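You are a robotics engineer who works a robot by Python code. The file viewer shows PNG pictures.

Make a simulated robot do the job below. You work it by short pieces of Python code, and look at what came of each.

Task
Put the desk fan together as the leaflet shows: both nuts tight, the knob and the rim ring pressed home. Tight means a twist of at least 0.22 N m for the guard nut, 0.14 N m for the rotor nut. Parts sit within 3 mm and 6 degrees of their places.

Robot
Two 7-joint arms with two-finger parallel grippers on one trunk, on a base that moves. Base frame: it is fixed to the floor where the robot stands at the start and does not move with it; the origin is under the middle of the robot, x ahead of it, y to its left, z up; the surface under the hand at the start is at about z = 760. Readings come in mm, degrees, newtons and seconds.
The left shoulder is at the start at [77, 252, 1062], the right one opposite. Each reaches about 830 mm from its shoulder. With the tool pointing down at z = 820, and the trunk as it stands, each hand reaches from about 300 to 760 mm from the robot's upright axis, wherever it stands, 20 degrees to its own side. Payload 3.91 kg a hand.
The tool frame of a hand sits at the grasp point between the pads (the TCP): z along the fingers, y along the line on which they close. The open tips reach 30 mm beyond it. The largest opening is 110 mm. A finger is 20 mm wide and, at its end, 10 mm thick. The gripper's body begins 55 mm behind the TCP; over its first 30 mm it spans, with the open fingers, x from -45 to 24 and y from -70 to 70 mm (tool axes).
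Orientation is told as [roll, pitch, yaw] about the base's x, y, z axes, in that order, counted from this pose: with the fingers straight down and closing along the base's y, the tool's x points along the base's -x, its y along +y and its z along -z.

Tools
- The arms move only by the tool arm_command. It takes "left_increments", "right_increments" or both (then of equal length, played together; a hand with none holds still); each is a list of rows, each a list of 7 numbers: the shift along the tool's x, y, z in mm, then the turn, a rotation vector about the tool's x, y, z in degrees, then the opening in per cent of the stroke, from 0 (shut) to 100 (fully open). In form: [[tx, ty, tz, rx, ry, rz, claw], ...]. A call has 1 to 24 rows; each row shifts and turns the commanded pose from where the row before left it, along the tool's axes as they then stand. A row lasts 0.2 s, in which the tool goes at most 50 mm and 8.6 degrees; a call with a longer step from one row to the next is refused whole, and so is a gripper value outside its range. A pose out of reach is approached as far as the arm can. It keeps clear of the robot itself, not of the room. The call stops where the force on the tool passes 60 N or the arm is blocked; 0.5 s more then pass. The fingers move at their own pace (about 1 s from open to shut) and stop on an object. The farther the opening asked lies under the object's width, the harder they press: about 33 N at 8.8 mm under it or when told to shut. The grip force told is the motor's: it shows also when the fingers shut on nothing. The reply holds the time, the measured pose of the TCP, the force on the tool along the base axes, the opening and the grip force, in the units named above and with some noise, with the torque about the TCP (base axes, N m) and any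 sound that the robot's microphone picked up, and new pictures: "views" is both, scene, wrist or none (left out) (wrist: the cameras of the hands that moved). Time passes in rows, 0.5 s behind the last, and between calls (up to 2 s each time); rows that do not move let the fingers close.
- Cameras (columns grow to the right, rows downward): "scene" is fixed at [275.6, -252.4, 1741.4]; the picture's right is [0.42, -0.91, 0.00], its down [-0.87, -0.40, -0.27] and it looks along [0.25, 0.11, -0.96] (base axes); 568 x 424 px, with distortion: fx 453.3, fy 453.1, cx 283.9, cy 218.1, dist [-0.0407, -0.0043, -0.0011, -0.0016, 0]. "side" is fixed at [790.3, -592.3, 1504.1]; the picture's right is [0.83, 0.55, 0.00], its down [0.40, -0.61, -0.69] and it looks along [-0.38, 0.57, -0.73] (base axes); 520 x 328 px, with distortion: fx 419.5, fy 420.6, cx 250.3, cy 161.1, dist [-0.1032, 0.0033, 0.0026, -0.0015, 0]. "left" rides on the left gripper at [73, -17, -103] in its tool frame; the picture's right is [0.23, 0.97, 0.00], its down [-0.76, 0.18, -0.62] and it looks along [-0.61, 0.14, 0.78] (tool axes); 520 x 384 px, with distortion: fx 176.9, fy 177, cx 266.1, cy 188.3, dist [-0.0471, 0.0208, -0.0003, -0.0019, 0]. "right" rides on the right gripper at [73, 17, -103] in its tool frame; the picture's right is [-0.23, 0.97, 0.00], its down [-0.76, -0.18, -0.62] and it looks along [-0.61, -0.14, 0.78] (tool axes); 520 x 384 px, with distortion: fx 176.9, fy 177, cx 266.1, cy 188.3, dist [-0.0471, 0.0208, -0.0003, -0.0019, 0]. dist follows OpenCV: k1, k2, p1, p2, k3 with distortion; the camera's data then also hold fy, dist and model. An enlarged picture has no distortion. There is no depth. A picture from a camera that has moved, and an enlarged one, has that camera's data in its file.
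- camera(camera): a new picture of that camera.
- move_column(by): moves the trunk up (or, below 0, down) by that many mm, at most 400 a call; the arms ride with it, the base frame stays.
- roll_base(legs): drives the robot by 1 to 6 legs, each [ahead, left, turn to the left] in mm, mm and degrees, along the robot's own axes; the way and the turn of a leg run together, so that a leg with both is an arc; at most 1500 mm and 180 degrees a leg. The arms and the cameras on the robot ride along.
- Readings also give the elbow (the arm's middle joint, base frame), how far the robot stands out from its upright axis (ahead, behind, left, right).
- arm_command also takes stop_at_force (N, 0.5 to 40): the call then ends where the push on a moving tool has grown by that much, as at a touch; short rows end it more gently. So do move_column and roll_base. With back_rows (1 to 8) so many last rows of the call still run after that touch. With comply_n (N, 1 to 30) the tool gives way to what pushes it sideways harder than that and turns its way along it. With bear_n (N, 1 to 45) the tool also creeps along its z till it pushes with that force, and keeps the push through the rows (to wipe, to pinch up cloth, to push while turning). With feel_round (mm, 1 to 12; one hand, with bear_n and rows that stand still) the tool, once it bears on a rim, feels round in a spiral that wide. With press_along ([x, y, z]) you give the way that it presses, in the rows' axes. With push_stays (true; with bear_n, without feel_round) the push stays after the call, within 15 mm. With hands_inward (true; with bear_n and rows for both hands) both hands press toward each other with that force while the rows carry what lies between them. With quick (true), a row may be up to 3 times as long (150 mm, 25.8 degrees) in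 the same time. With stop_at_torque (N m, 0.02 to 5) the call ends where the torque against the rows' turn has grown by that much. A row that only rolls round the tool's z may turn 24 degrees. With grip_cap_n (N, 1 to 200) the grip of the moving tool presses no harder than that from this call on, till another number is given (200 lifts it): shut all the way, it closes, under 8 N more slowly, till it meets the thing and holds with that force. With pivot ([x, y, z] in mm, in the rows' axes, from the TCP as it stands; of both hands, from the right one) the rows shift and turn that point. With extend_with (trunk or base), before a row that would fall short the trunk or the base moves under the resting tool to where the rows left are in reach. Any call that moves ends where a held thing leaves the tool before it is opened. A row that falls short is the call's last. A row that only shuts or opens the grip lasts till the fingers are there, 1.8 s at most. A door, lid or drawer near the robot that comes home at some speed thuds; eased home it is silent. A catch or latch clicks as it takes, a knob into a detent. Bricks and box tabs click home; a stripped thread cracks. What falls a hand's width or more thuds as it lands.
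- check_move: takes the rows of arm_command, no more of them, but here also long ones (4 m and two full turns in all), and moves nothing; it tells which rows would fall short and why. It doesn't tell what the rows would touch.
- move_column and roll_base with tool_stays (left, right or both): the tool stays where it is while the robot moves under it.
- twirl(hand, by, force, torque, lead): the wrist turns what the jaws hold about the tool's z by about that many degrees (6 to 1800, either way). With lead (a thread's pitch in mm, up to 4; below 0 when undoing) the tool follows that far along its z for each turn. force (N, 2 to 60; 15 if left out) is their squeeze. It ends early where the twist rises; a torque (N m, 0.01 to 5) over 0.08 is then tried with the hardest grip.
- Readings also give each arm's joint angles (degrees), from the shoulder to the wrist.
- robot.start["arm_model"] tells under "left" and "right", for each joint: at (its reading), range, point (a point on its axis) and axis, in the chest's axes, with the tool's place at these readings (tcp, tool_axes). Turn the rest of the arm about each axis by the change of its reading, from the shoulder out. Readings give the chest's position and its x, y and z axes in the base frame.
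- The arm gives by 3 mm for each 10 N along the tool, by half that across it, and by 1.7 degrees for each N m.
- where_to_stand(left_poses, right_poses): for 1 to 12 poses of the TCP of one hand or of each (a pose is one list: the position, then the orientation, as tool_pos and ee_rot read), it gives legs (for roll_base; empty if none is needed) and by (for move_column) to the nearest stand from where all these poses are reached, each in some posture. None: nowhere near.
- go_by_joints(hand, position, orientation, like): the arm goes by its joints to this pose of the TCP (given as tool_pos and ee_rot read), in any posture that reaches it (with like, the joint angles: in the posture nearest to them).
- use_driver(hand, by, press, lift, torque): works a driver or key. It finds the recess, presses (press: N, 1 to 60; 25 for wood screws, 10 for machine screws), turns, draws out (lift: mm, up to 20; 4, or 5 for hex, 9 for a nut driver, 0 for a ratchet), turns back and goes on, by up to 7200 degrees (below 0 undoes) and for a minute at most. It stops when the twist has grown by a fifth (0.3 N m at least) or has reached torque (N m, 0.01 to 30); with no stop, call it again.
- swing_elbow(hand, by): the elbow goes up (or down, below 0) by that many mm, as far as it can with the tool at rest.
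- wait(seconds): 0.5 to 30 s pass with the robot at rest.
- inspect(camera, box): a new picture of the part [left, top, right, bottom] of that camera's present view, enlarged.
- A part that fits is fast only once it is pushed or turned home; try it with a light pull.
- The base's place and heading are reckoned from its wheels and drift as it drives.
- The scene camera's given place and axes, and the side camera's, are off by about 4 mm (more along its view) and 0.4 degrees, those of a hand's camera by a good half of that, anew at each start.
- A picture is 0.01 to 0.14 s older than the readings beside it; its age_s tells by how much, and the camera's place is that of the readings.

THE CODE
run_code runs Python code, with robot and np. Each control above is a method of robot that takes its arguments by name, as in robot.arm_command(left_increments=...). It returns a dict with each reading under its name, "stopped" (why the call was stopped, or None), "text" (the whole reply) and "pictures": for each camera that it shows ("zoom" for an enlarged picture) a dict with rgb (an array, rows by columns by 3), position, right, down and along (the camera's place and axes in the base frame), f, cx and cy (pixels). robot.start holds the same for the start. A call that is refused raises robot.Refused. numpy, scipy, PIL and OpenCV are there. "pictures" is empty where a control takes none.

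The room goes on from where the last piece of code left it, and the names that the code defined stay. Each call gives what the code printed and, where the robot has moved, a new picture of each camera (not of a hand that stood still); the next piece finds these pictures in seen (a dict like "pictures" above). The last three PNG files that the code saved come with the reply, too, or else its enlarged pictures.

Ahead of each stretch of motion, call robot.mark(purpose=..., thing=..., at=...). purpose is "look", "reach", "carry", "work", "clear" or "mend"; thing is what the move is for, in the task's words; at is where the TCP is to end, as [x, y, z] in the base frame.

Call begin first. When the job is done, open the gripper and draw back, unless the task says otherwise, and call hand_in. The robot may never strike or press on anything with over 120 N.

Request:
begin()

```text
The code runs in /workdir/runs/start0.
clock: 0.0
left_tool_pos: [429.1, 48.2, 1065.7]
left_ee_rot: [0.0, 0.0, 0.0]
left_force: [0.2, 1.0, 0.4]
left_ft_torque: [-0.03, 0.03, -0.02]
left_gripper_width: 110.0
left_grip_force: 0.0
left_joint angles: [131.7, 17.7, -66.7, 101.8, -74.8, 113.2, -90.9]
left_elbow: [393.7, 327.8, 1128.3]
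right_tool_pos: [474.9, -364.2, 1083.1]
right_ee_rot: [0.1, 0.1, 0.0]
right_force: [-0.2, 0.4, -0.2]
right_ft_torque: [0.02, 0.02, -0.02]
right_gripper_width: 110.0
right_grip_force: 0.0
right_joint angles: [7.5, 130.5, 36.0, 98.5, 126.4, -88.9, 29.4]
right_elbow: [195.0, -493.5, 1259.8]
trunk travel left (down, up): [-325.0, 189.0]
robot x, y, heading: [0.1, -1.2, -0.3]
stands out: [525.0, 311.0, 394.0, 574.0]
chest position: [59.4, 1.1, 1071.8]
chest axes: [[0.8457, 0.0, -0.5337], [0.0, 1.0, 0.0], [0.5337, 0.0, 0.8457]]
at 0 s; pictures: scene, right, left, side
```

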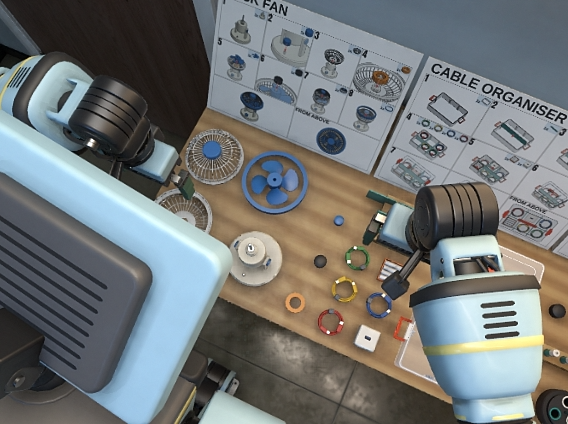

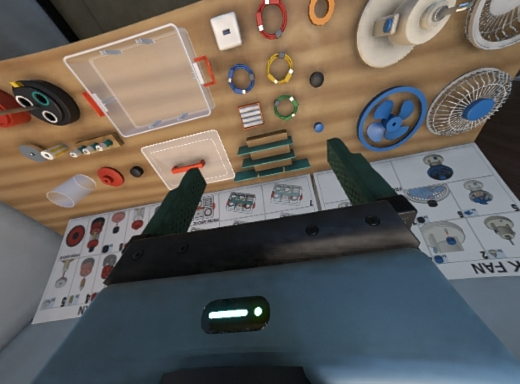

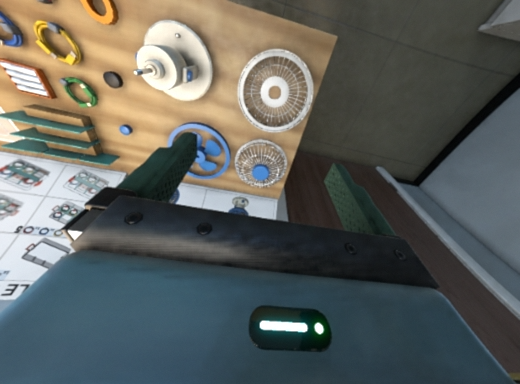

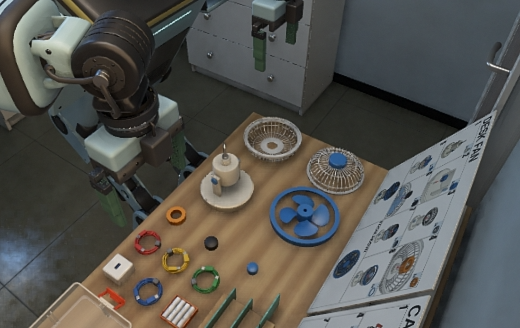

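```python
from PIL import Image
import cv2
def save(p,name):
    Image.fromarray(np.asarray(p['rgb']).astype(np.uint8)).save(name)
r=robot.inspect(camera='scene',box=[200,0,430,180])
print(r['text'])
save(r['pictures']['zoom'],'a.png')
r=robot.inspect(camera='side',box=[300,100,510,320])
save(r['pictures']['zoom'],'b.png')
r=robot.inspect(camera='scene',box=[140,110,360,330])
save(r['pictures']['zoom'],'c.png')
print(robot.start.keys())
print(robot.start['arm_model'])
```

```text
2.30 times; it has an f, cx and cy of its own
dict_keys(['stopped', 'text', 'clock', 'left_tool_pos', 'left_ee_rot', 'left_force', 'left_ft_torque', 'left_gripper_width', 'left_grip_force', 'left_joint angles', 'left_elbow', 'right_tool_pos', 'right_ee_rot', 'right_force', 'right_ft_torque', 'right_gripper_width', 'right_grip_force', 'right_joint angles', 'right_elbow', 'trunk travel left (down, up)', 'robot x, y, heading', 'stands out', 'chest position', 'chest axes', 'pictures', 'arm_model'])
{'left': {'at': [131.68, 17.72, -66.7, 101.81, -74.77, 113.25, -90.9], 'range': [[-66.0, 170.0], [-23.0, 147.0], [-147.0, 147.0], [2.0, 144.0], [-164.0, 164.0], [-115.0, 115.0], [-172.0, 172.0]], 'point': [[20.0, 182.0, 0.0], [20.0, 252.0, 0.0], [91.0, 282.4, 63.2], [255.1, 327.1, 225.2], [256.2, 240.3, 280.4], [214.7, 48.4, 351.7], [244.1, 48.4, 305.2]], 'axis': [[0.0, -1.0, 0.0], [-0.6649, 0.0, 0.7469], [-0.7115, -0.3044, -0.6334], [0.7006, -0.3768, -0.6059], [0.1987, 0.9186, -0.3416], [0.8453, 0.0158, 0.5341], [-0.5342, 0.0002, 0.8454]], 'slides': [False, False, False, False, False, False, False], 'tcp': [316.2, 48.4, 191.1], 'tool_axes': [[-0.8454, -0.0001, -0.5342], [0.0, 1.0, -0.0002], [0.5342, -0.0002, -0.8454]]}, 'right': {'at': [7.52, 130.49, 36.03, 98.47, 126.38, -88.85, 29.38], 'range': [[-66.0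, 170.0], [-23.0, 147.0], [-147.0, 147.0], [2.0, 144.0], [-164.0, 164.0], [-115.0, 115.0], [-172.0, 172.0]], 'point': [[20.0, -182.0, 0.0], [20.0, -252.0, 0.0], [11.5, -327.9, 64.3], [14.0, -493.6, 230.7], [88.3, -466.4, 296.3], [244.4, -364.0, 390.0], [273.8, -364.0, 343.5]], 'axis': [[0.0, -1.0, 0.0], [-0.9914, 0.0, -0.1309], [-0.085, -0.7605, 0.6438], [-0.6636, 0.5251, 0.5327], [0.7476, 0.4899, 0.4485], [0.4141, -0.8717, 0.2619], [0.5341, -0.0003, -0.8454]], 'slides': [False, False, False, False, False, False, False], 'tcp': [345.9, -364.1, 229.4], 'tool_axes': [[-0.8454, 0.0007, -0.5341], [0.0007, 1.0, 0.0001], [0.5341, -0.0003, -0.8454]]}}
at 0 s; pictures: a.png, b.png, c.png
```

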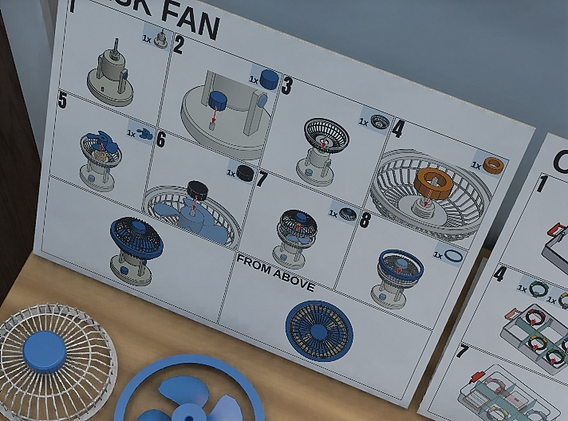

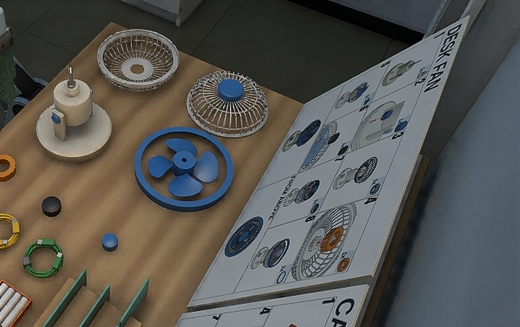

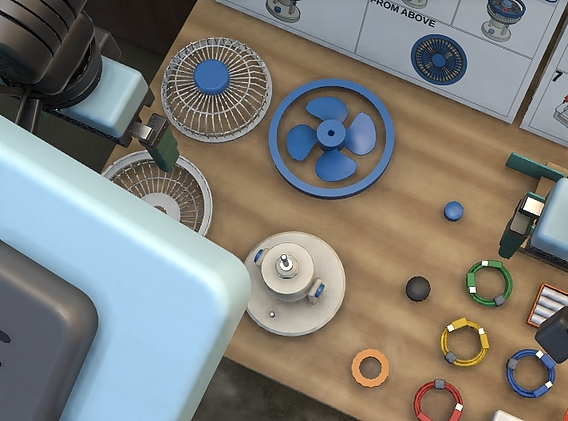

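```python
def zoom(cam,box,name=None,scale=2):
    r=robot.inspect(camera=cam,box=box)
    p=r['pictures']['zoom']
    if name:
        im=Image.fromarray(np.asarray(p['rgb']).astype(np.uint8))
        im=im.resize((int(im.width*scale),int(im.height*scale)),Image.LANCZOS)
        im.save(name)
    return p
zoom('scene',[215,0,320,78],'a.png')
zoom('scene',[310,32,415,110],'b.png')
zoom('scene',[210,40,315,118],'c.png')
```

```text
at 0 s; pictures: a.png, b.png, c.png
```

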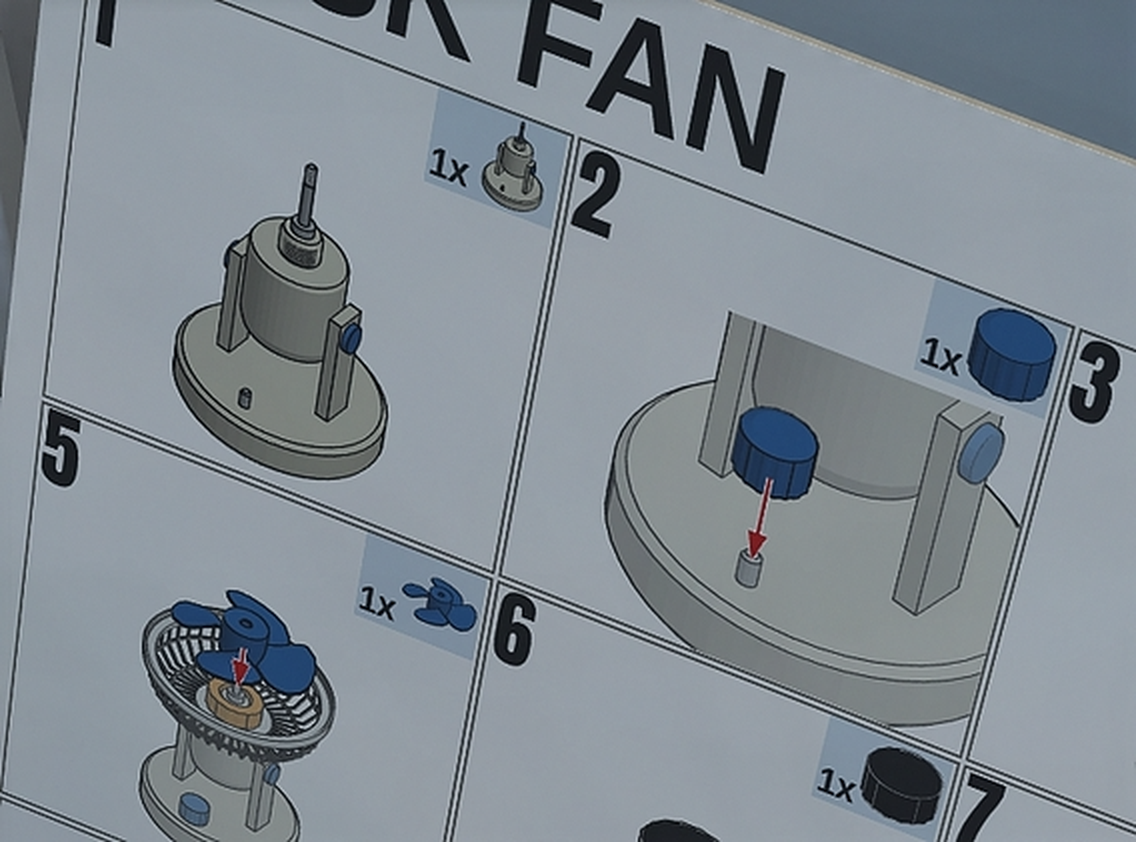

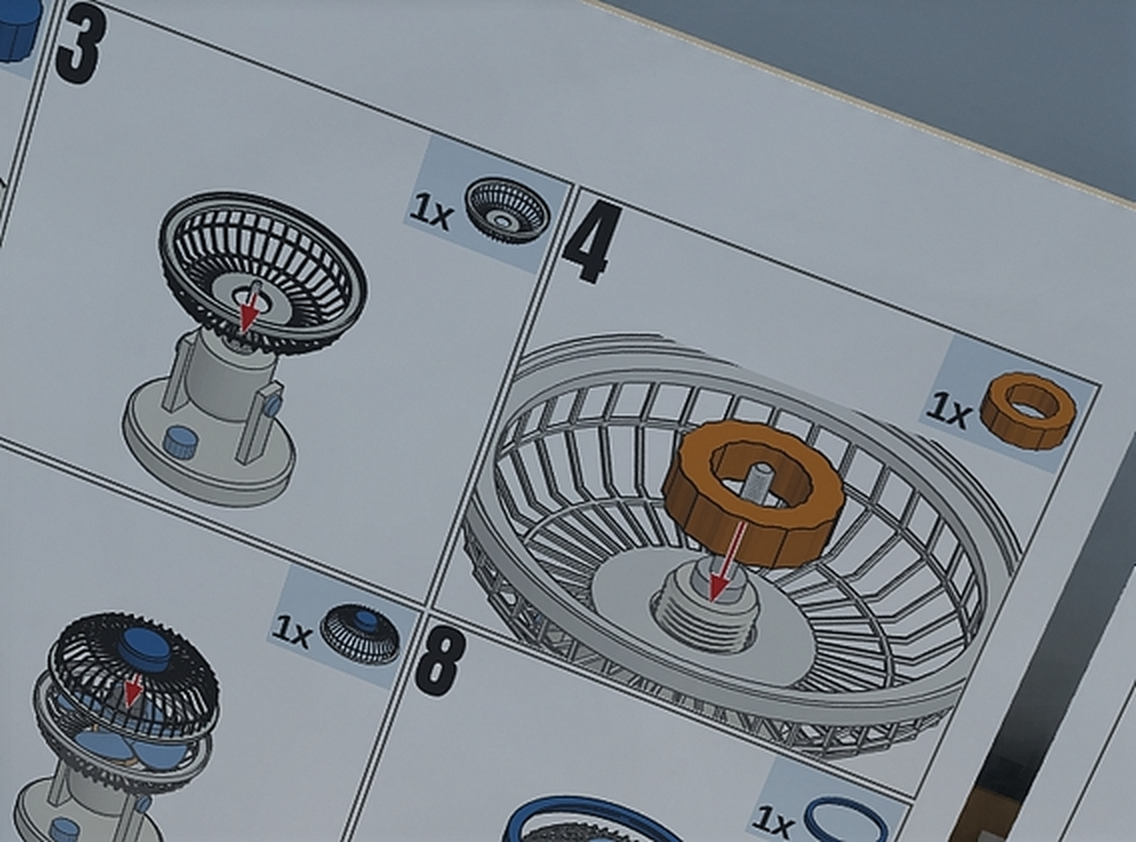

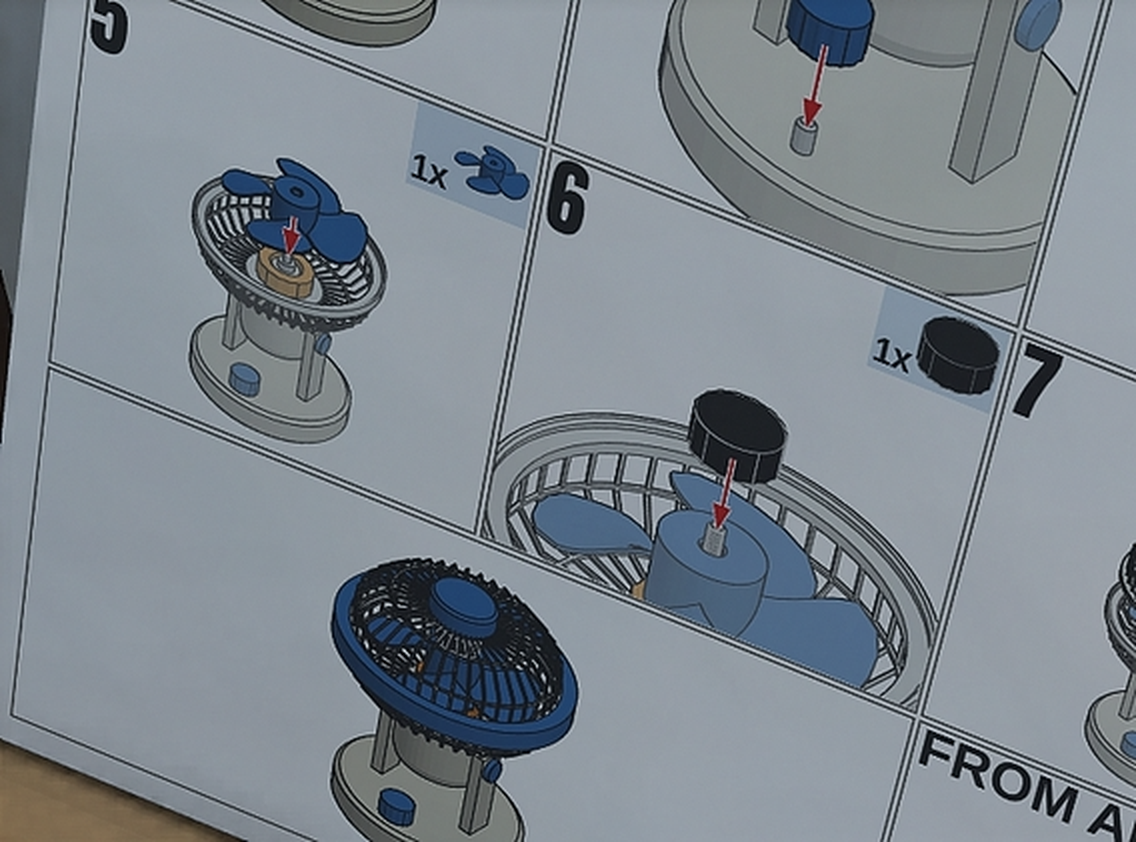

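```python
zoom('scene',[295,80,400,158],'a.png')
zoom('scene',[346,52,416,104],'b.png')
zoom('scene',[250,62,320,114],'c.png')
```

```text
at 0 s; pictures: a.png, b.png, c.png
```

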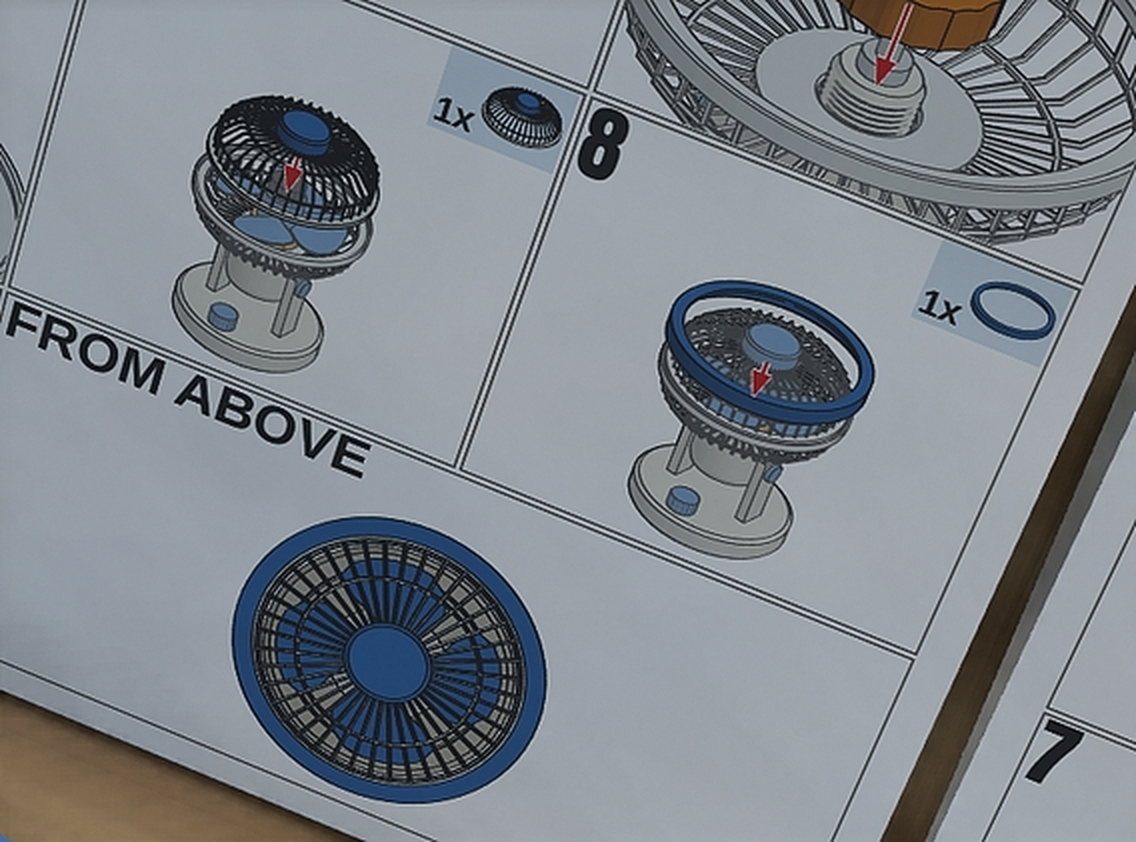

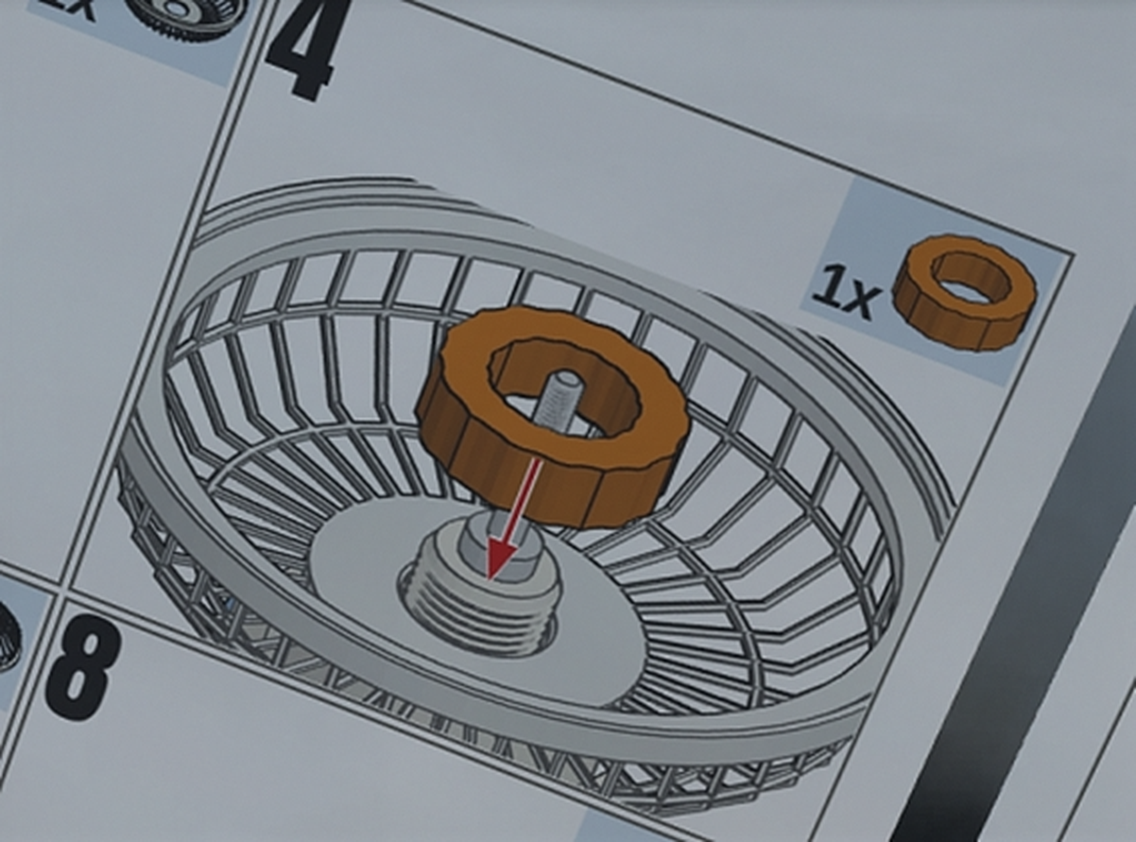

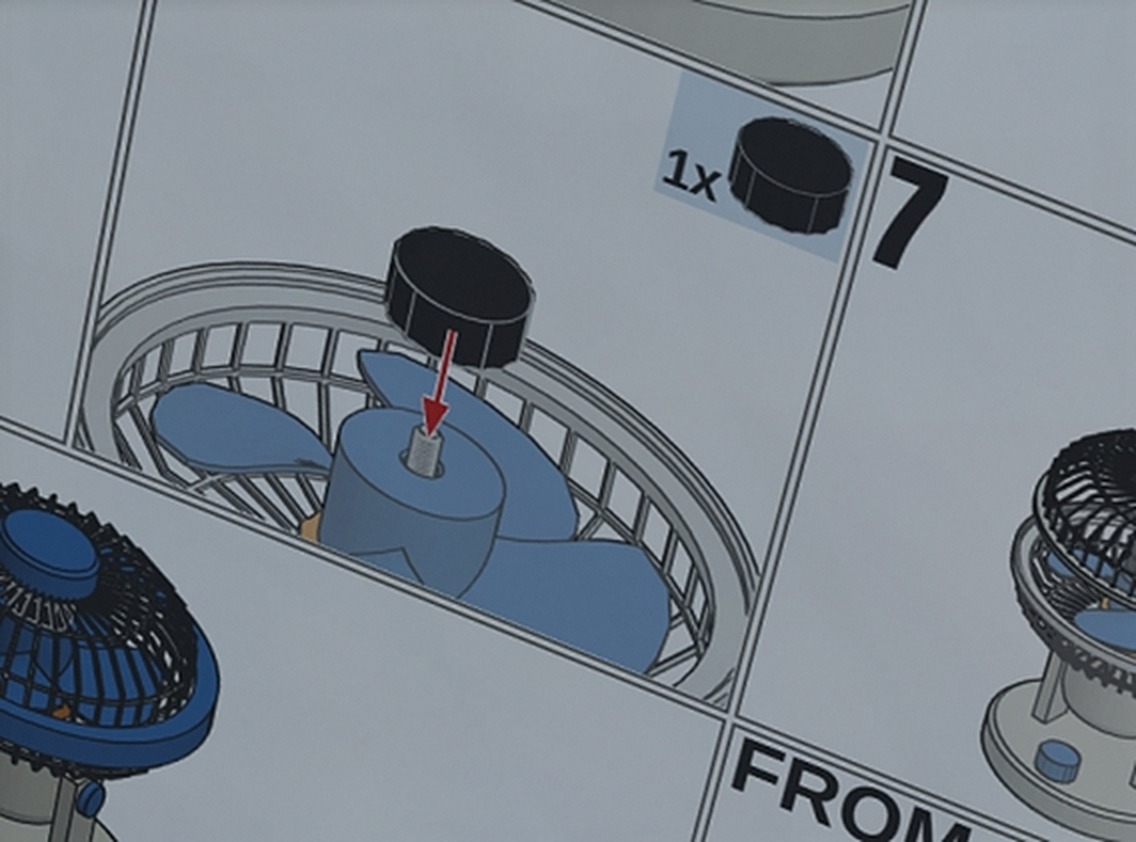

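```python
Z={}
Z['sc_base']=zoom('scene',[215,222,303,288],'a.png')
Z['si_base']=zoom('side',[175,140,290,212],'b.png')
Z['l_base']=zoom('left',[120,15,236,101],'c.png')
for k in Z:
    print(k,{a:b for a,b in Z[k].items() if a!='rgb'}, Z[k]['rgb'].shape)
```

```text
sc_base {'position': array([ 275.6, -252.4, 1741.4]), 'right': array([ 0.417 , -0.9089,  0.    ]), 'down': array([-0.8743, -0.4011, -0.2732]), 'along': array([ 0.2483,  0.1139, -0.962 ]), 'f': 2887.3, 'cx': 442.4, 'cy': -25.2, 'age_s': 0.02} (421, 568, 3)
si_base {'position': array([ 790.3, -592.3, 1504.1]), 'right': array([0.833 , 0.5533, 0.    ]), 'down': array([ 0.4019, -0.6051, -0.6873]), 'along': array([-0.3803,  0.5725, -0.7264]), 'f': 1892.1, 'cx': 340.5, 'cy': 96.6, 'age_s': 0.046} (327, 520, 3)
l_base {'position': array([ 356.6,   31.5, 1168.6]), 'right': array([-2.276e-01,  9.737e-01, -7.000e-04]), 'down': array([0.7614, 0.1785, 0.6233]), 'along': array([ 0.607 ,  0.1413, -0.782 ]), 'f': 761.8, 'cx': 646.2, 'cy': 764.8, 'age_s': 0.023} (385, 520, 3)
at 0 s; pictures: a.png, b.png, c.png
```

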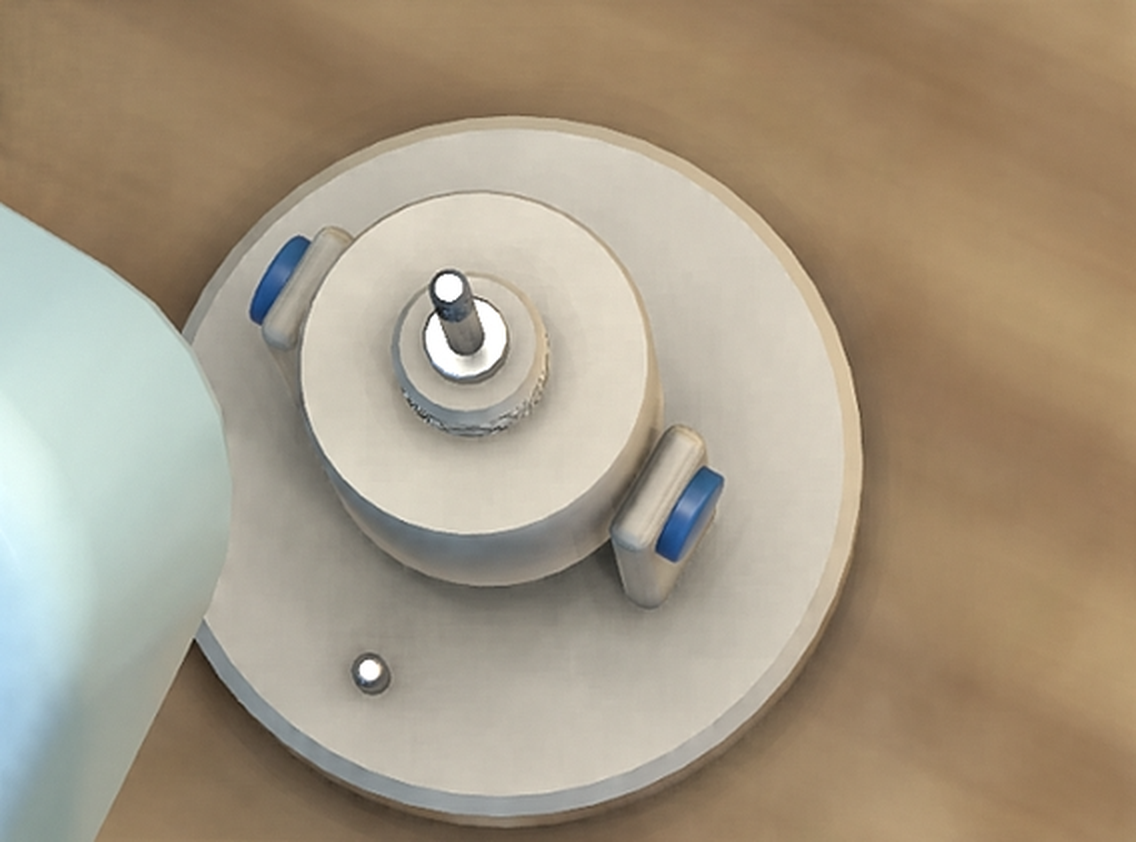

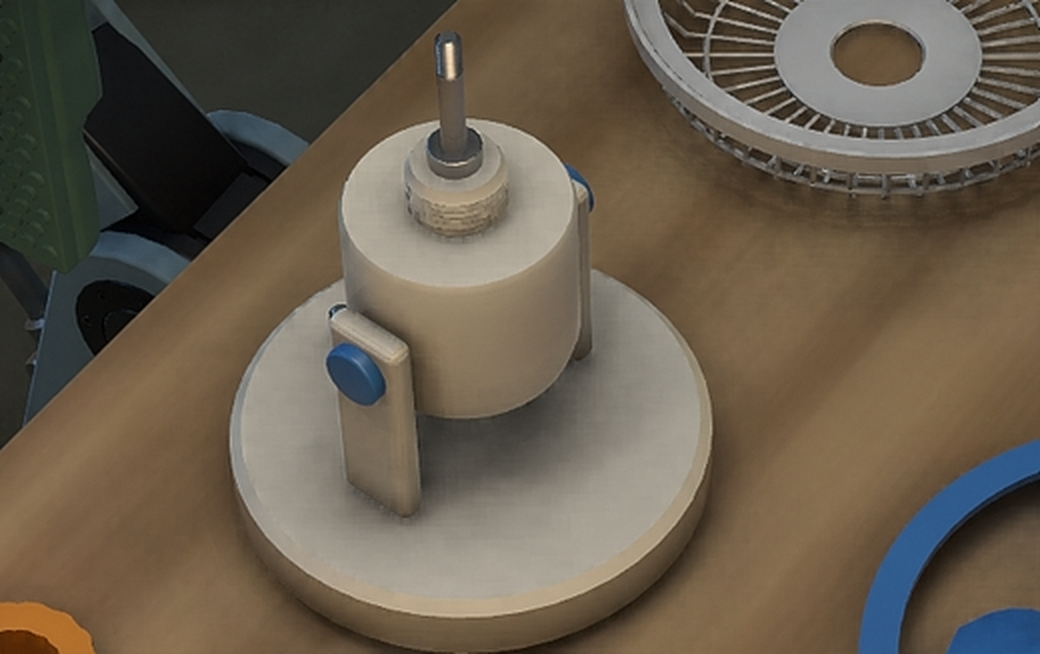

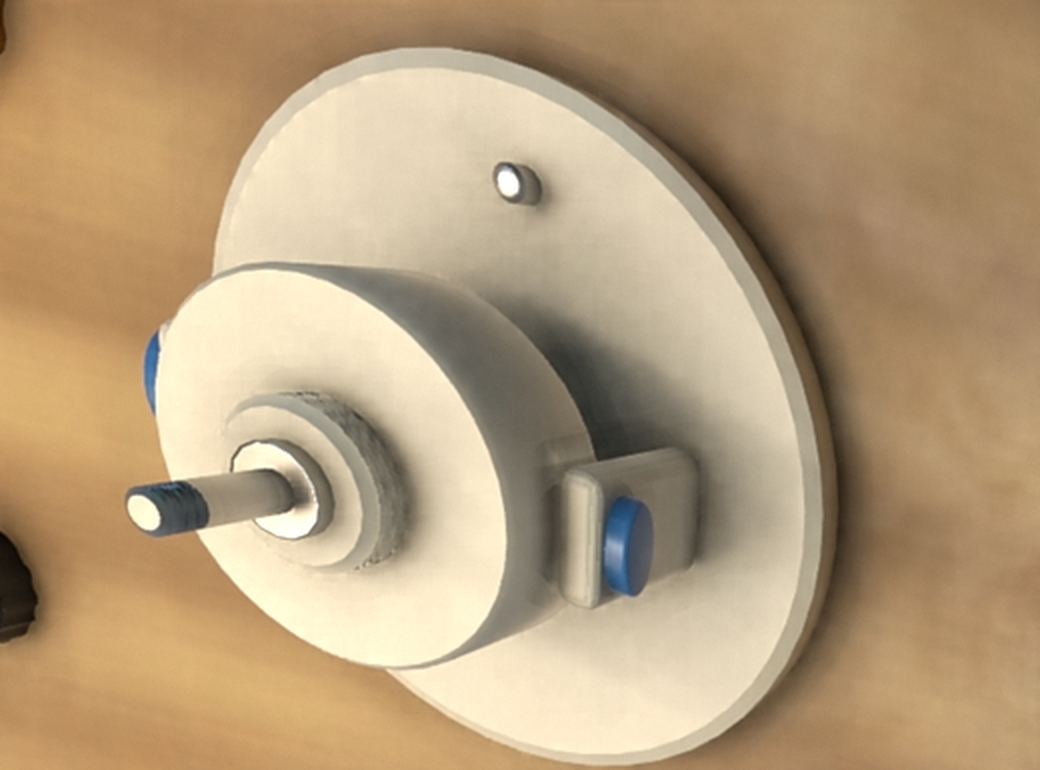

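```python
from scipy.optimize import least_squares
from scipy.spatial.transform import Rotation as Rot
np.set_printoptions(precision=2,suppress=True,linewidth=160)
def ray(p,uv,s=2):
    u=(uv[0]+0.5)/s-0.5; v=(uv[1]+0.5)/s-0.5
    x=(u-p['cx'])/p['f']; y=(v-p['cy'])/p.get('fy',p['f'])
    if 'dist' in p and p['dist'] is not None:
        K=np.array([[p['f'],0,p['cx']],[0,p.get('fy',p['f']),p['cy']],[0,0,1.]])
        x,y=cv2.undistortPoints(np.array([[[u,v]]],float),K,np.array(p['dist'],float))[0,0]
    d=x*np.array(p['right'])+y*np.array(p['down'])+np.array(p['along'])
    return np.array(p['position'],float),d/np.linalg.norm(d)
def onz(p,uv,z,s=2):
    o,d=ray(p,uv,s); return o+d*(z-o[2])/d[2]
def tri(obs,s=2):
    A=np.zeros((3,3));b=np.zeros(3);R=[]
    for p,uv in obs:
        o,d=ray(p,uv,s);M=np.eye(3)-np.outer(d,d);A+=M;b+=M@o;R.append((o,M))
    X=np.linalg.solve(A,b)
    return X,np.array([np.linalg.norm(M@(X-o)) for o,M in R])
def proj(p,X,s=2):
    X=np.atleast_2d(X)-np.array(p['position'])
    x=X@np.array(p['right']);y=X@np.array(p['down']);z=X@np.array(p['along'])
    x=x/z;y=y/z
    if 'dist' in p and p['dist'] is not None:
        k1,k2,p1,p2,k3=p['dist'];r2=x*x+y*y;g=1+k1*r2+k2*r2**2+k3*r2**3
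        x,y=x*g+2*p1*x*y+p2*(r2+2*x*x),y*g+p1*(r2+2*y*y)+2*p2*x*y
    u=x*p['f']+p['cx'];v=y*p.get('fy',p['f'])+p['cy']
    return np.c_[(u+0.5)*s-0.5,(v+0.5)*s-0.5]
print('shaft tip',tri([(Z['sc_base'],(448,288)),(Z['si_base'],(447,38)),(Z['l_base'],(144,513))]))
print('shaft tip',tri([(Z['sc_base'],(448,288)),(Z['si_base'],(447,38))]))
print('collar',tri([(Z['sc_base'],(466,337)),(Z['si_base'],(454,146)),(Z['l_base'],(274,489))]))
print('motor top',tri([(Z['sc_base'],(474,363)),(Z['si_base'],(459,202)),(Z['l_base'],(333,465))]))
print('pin',tri([(Z['sc_base'],(369,669)),(Z['si_base'],(337,310)),(Z['l_base'],(508,181))]))
print('pin',tri([(Z['sc_base'],(369,669)),(Z['l_base'],(508,181))]))
Z['sc_small']=zoom('scene',[272,205,368,320],'a.png',3)
Z['si_small']=zoom('side',[155,195,275,285],'b.png')
Z['r_small']=zoom('right',[290,0,350,140],'c.png',3)
print(robot.start['pictures']['left'].keys())
```

```text
shaft tip (array([ 413.93, -118.43,  917.16]), array([1.2 , 0.8 , 0.63]))
shaft tip (array([ 414.4 , -119.03,  918.34]), array([0.83, 0.83]))
collar (array([ 413.93, -118.51,  882.73]), array([1.31, 0.7 , 0.81]))
motor top (array([ 413.26, -118.29,  863.43]), array([1.93, 0.06, 1.94]))
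pin (array([ 371.01, -114.45,  795.65]), array([1.6 , 1.43, 0.99]))
pin (array([ 371.7 , -114.18,  794.24]), array([1.06, 1.06]))
dict_keys(['position', 'right', 'down', 'along', 'f', 'cx', 'cy', 'fy', 'dist', 'model', 'age_s', 'rgb'])
at 0 s; pictures: a.png, b.png, c.png
```

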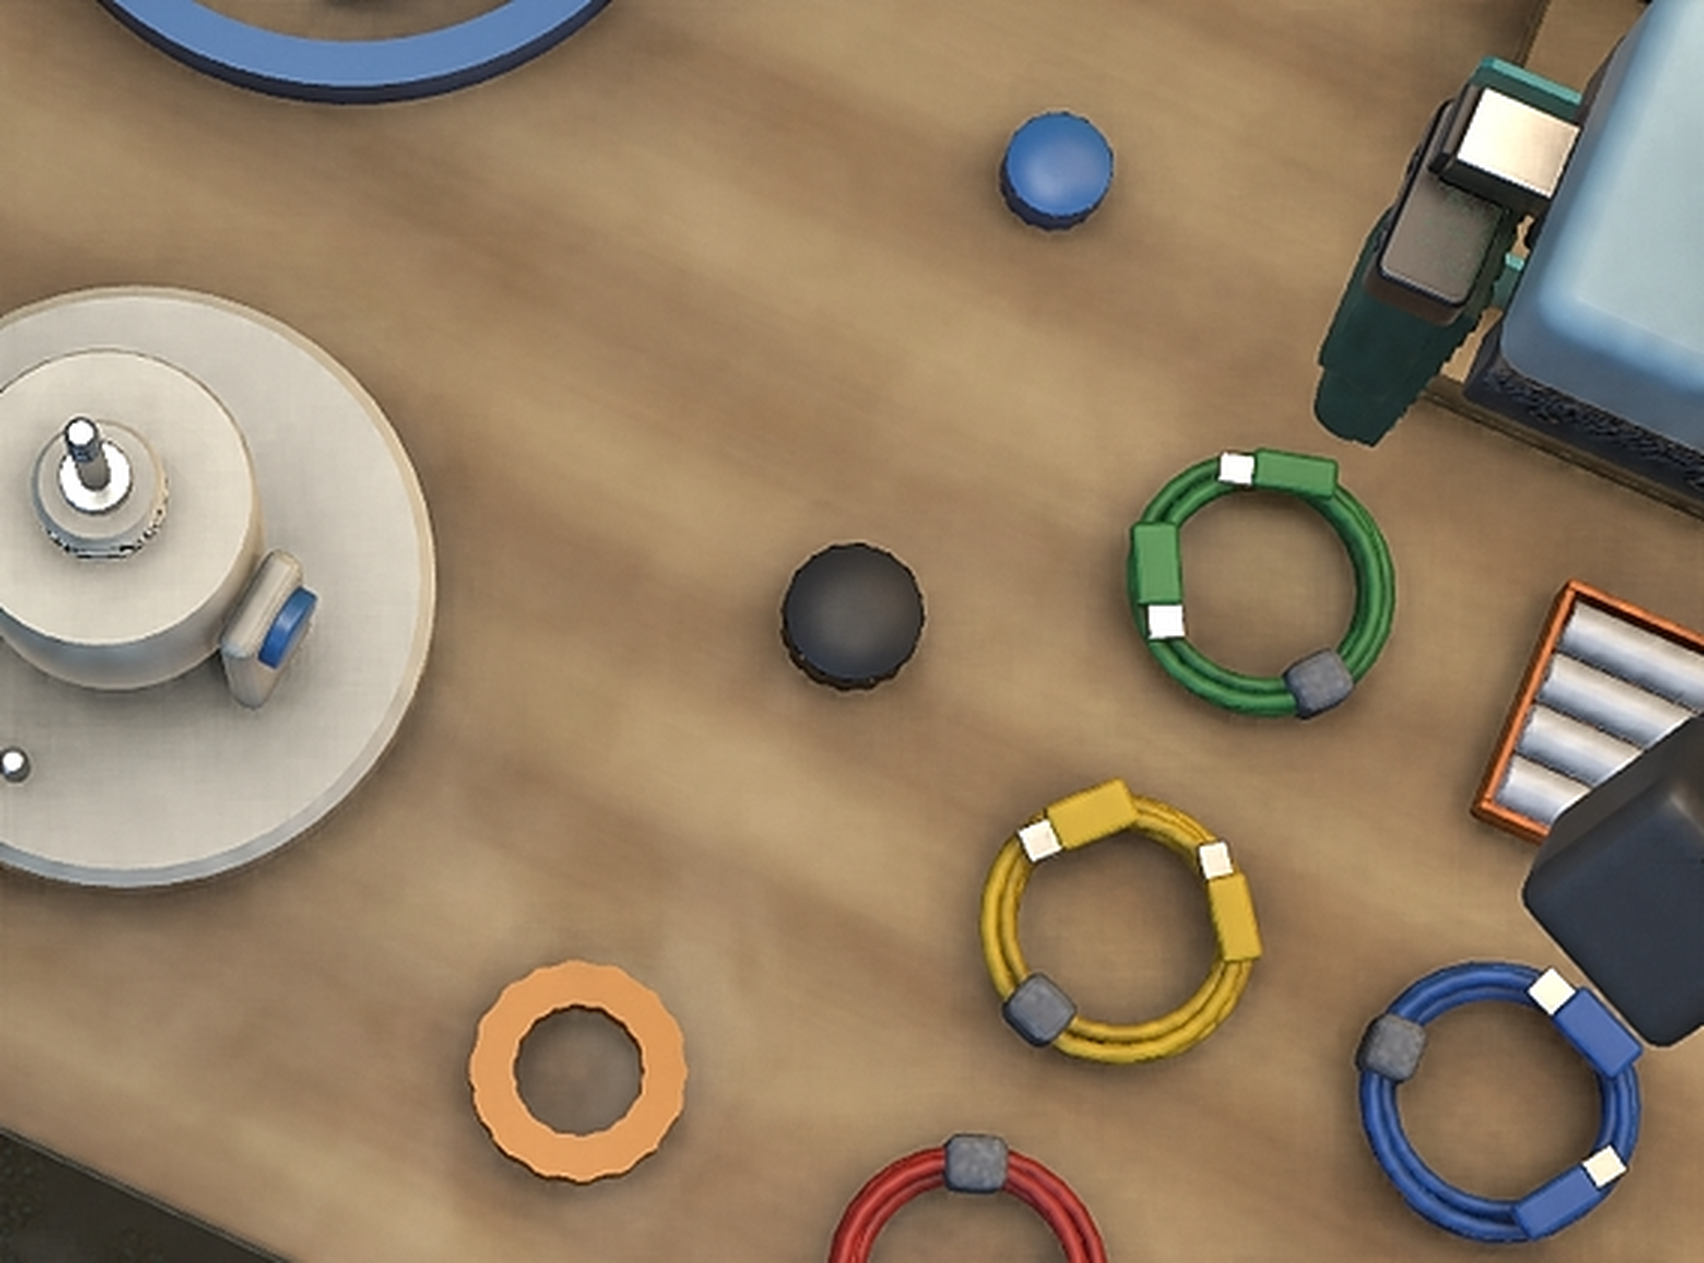

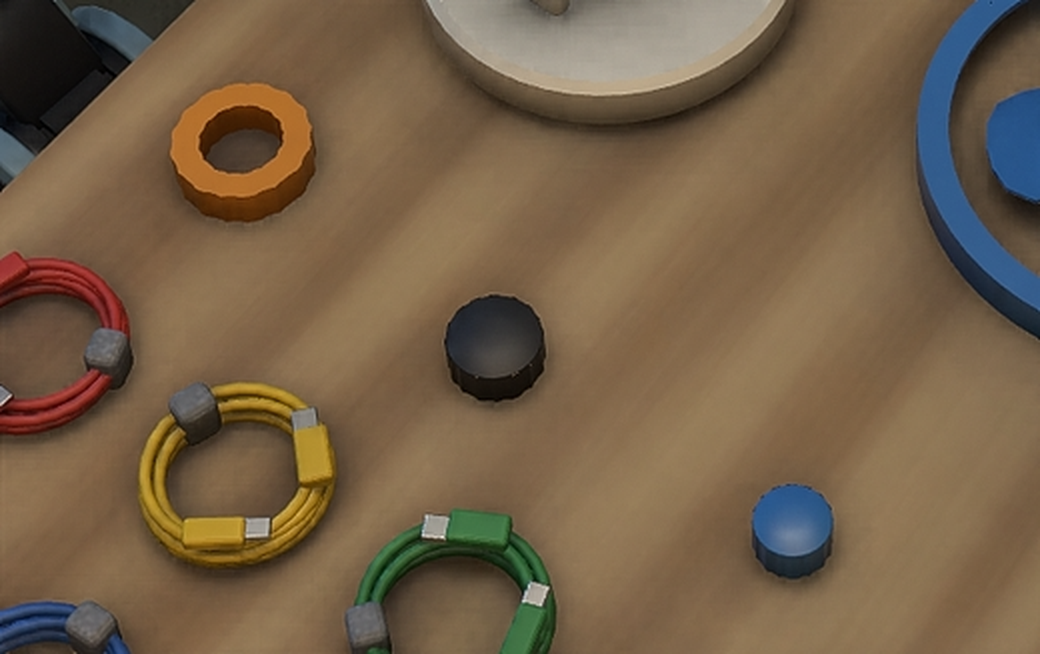

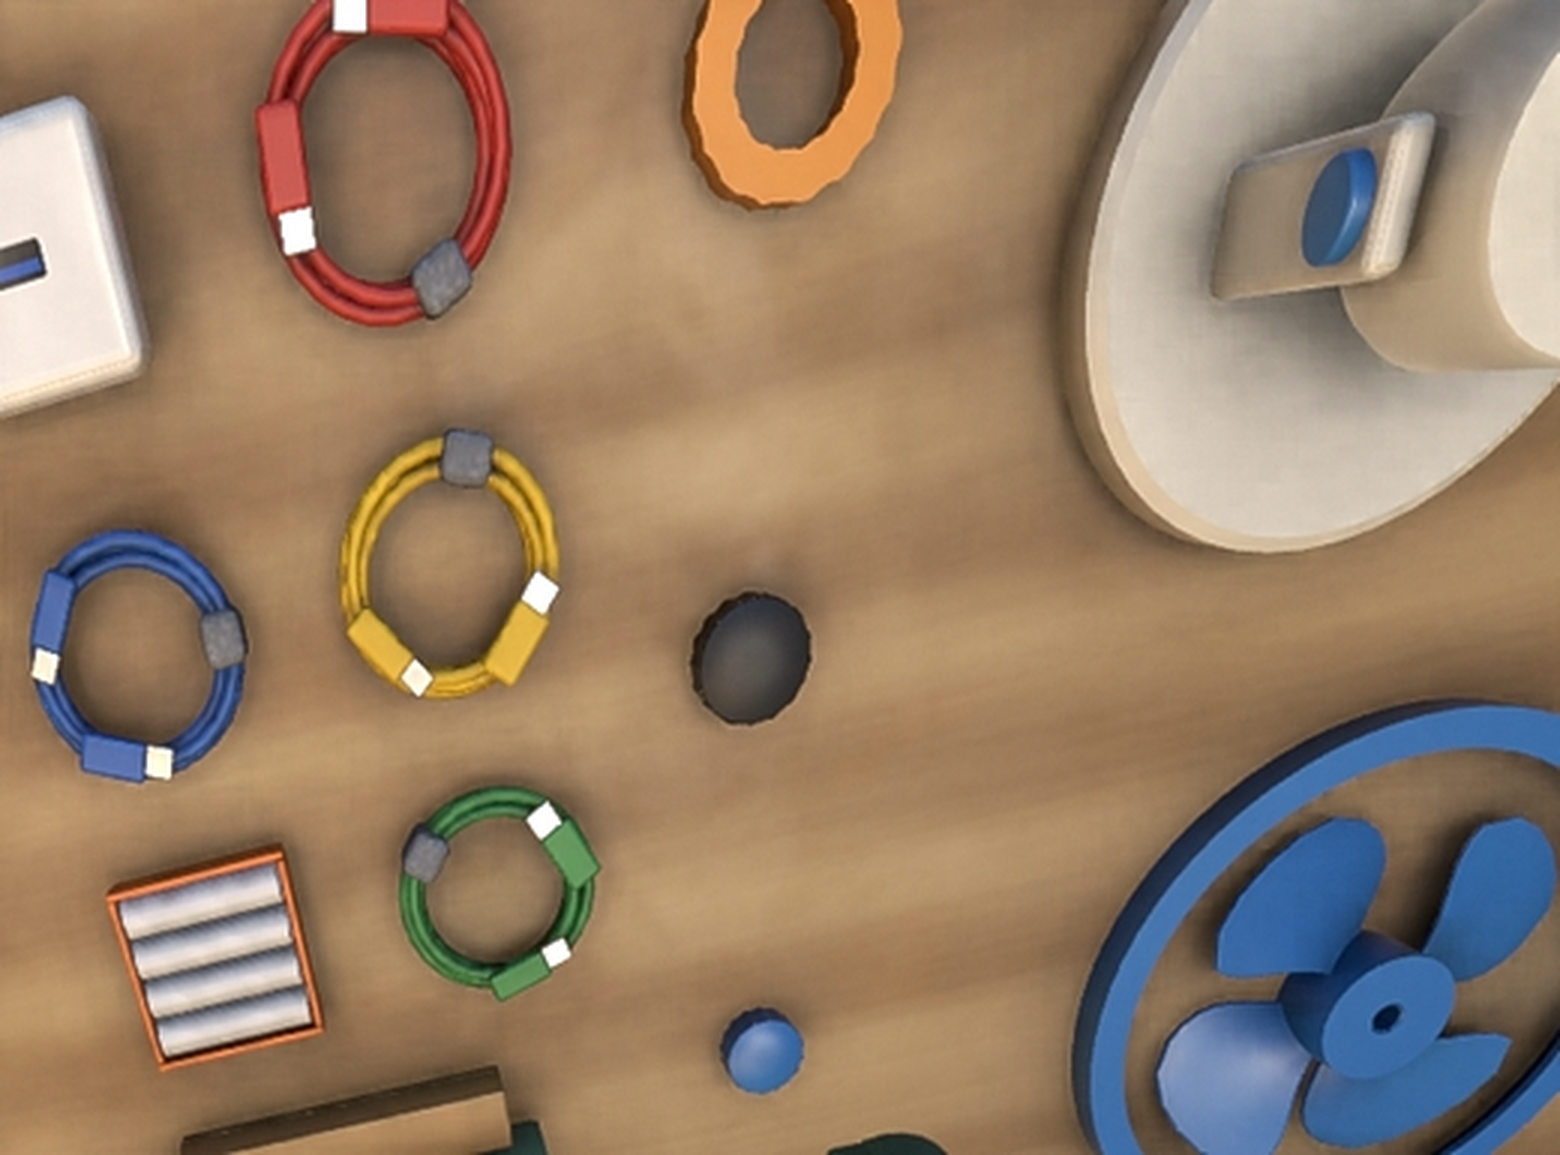

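```python
Z['si_rear']=zoom('side',[232,112,314,166],'a.png')
Z['si_front']=zoom('side',[292,142,378,198],'b.png')
Z['si_ring']=zoom('side',[255,182,359,250],'c.png')
```

```text
at 0 s; pictures: a.png, b.png, c.png
```

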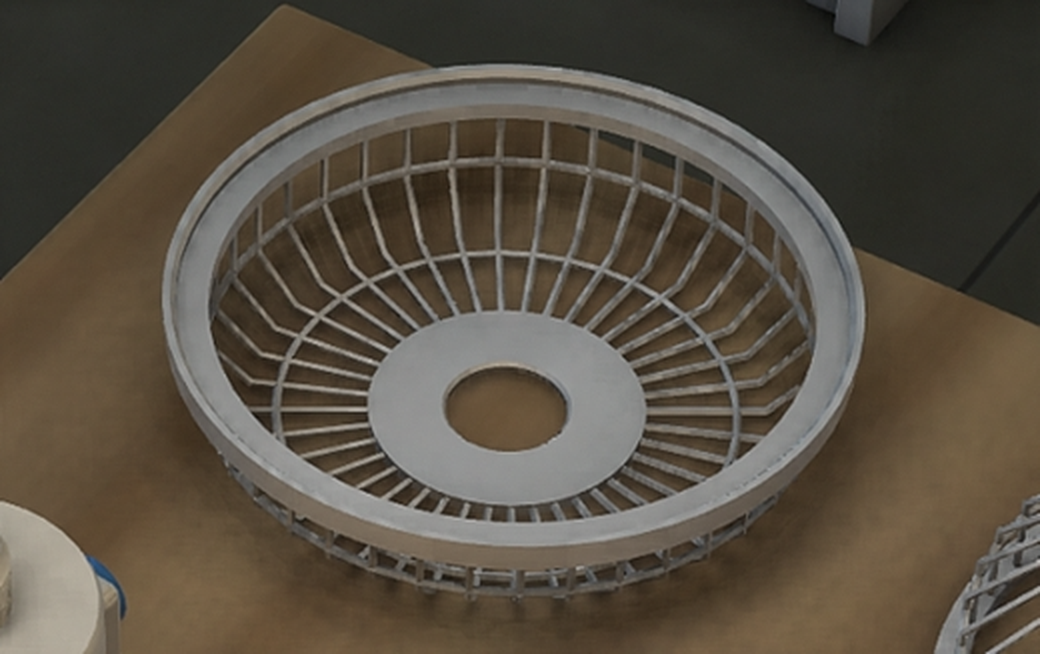

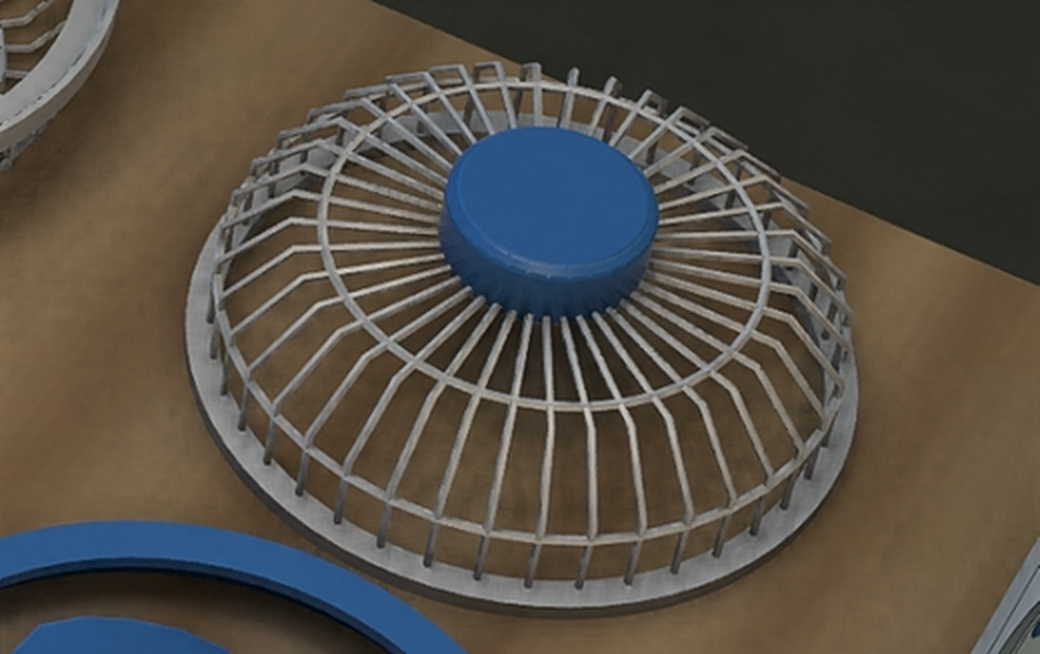

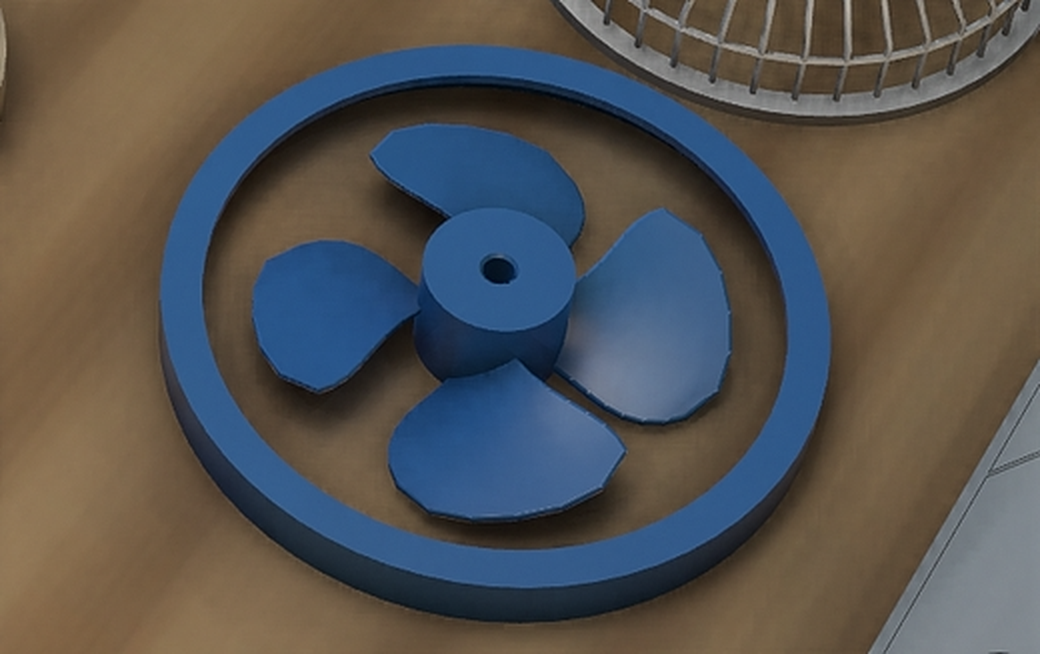

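```python
Z['l_rear']=zoom('left',[215,42,345,138],'a.png')
Z['sc_front']=zoom('scene',[172,124,258,188],'b.png')
Z['sc_ring']=zoom('scene',[226,146,324,219],'c.png')
```

```text
at 0 s; pictures: a.png, b.png, c.png
```

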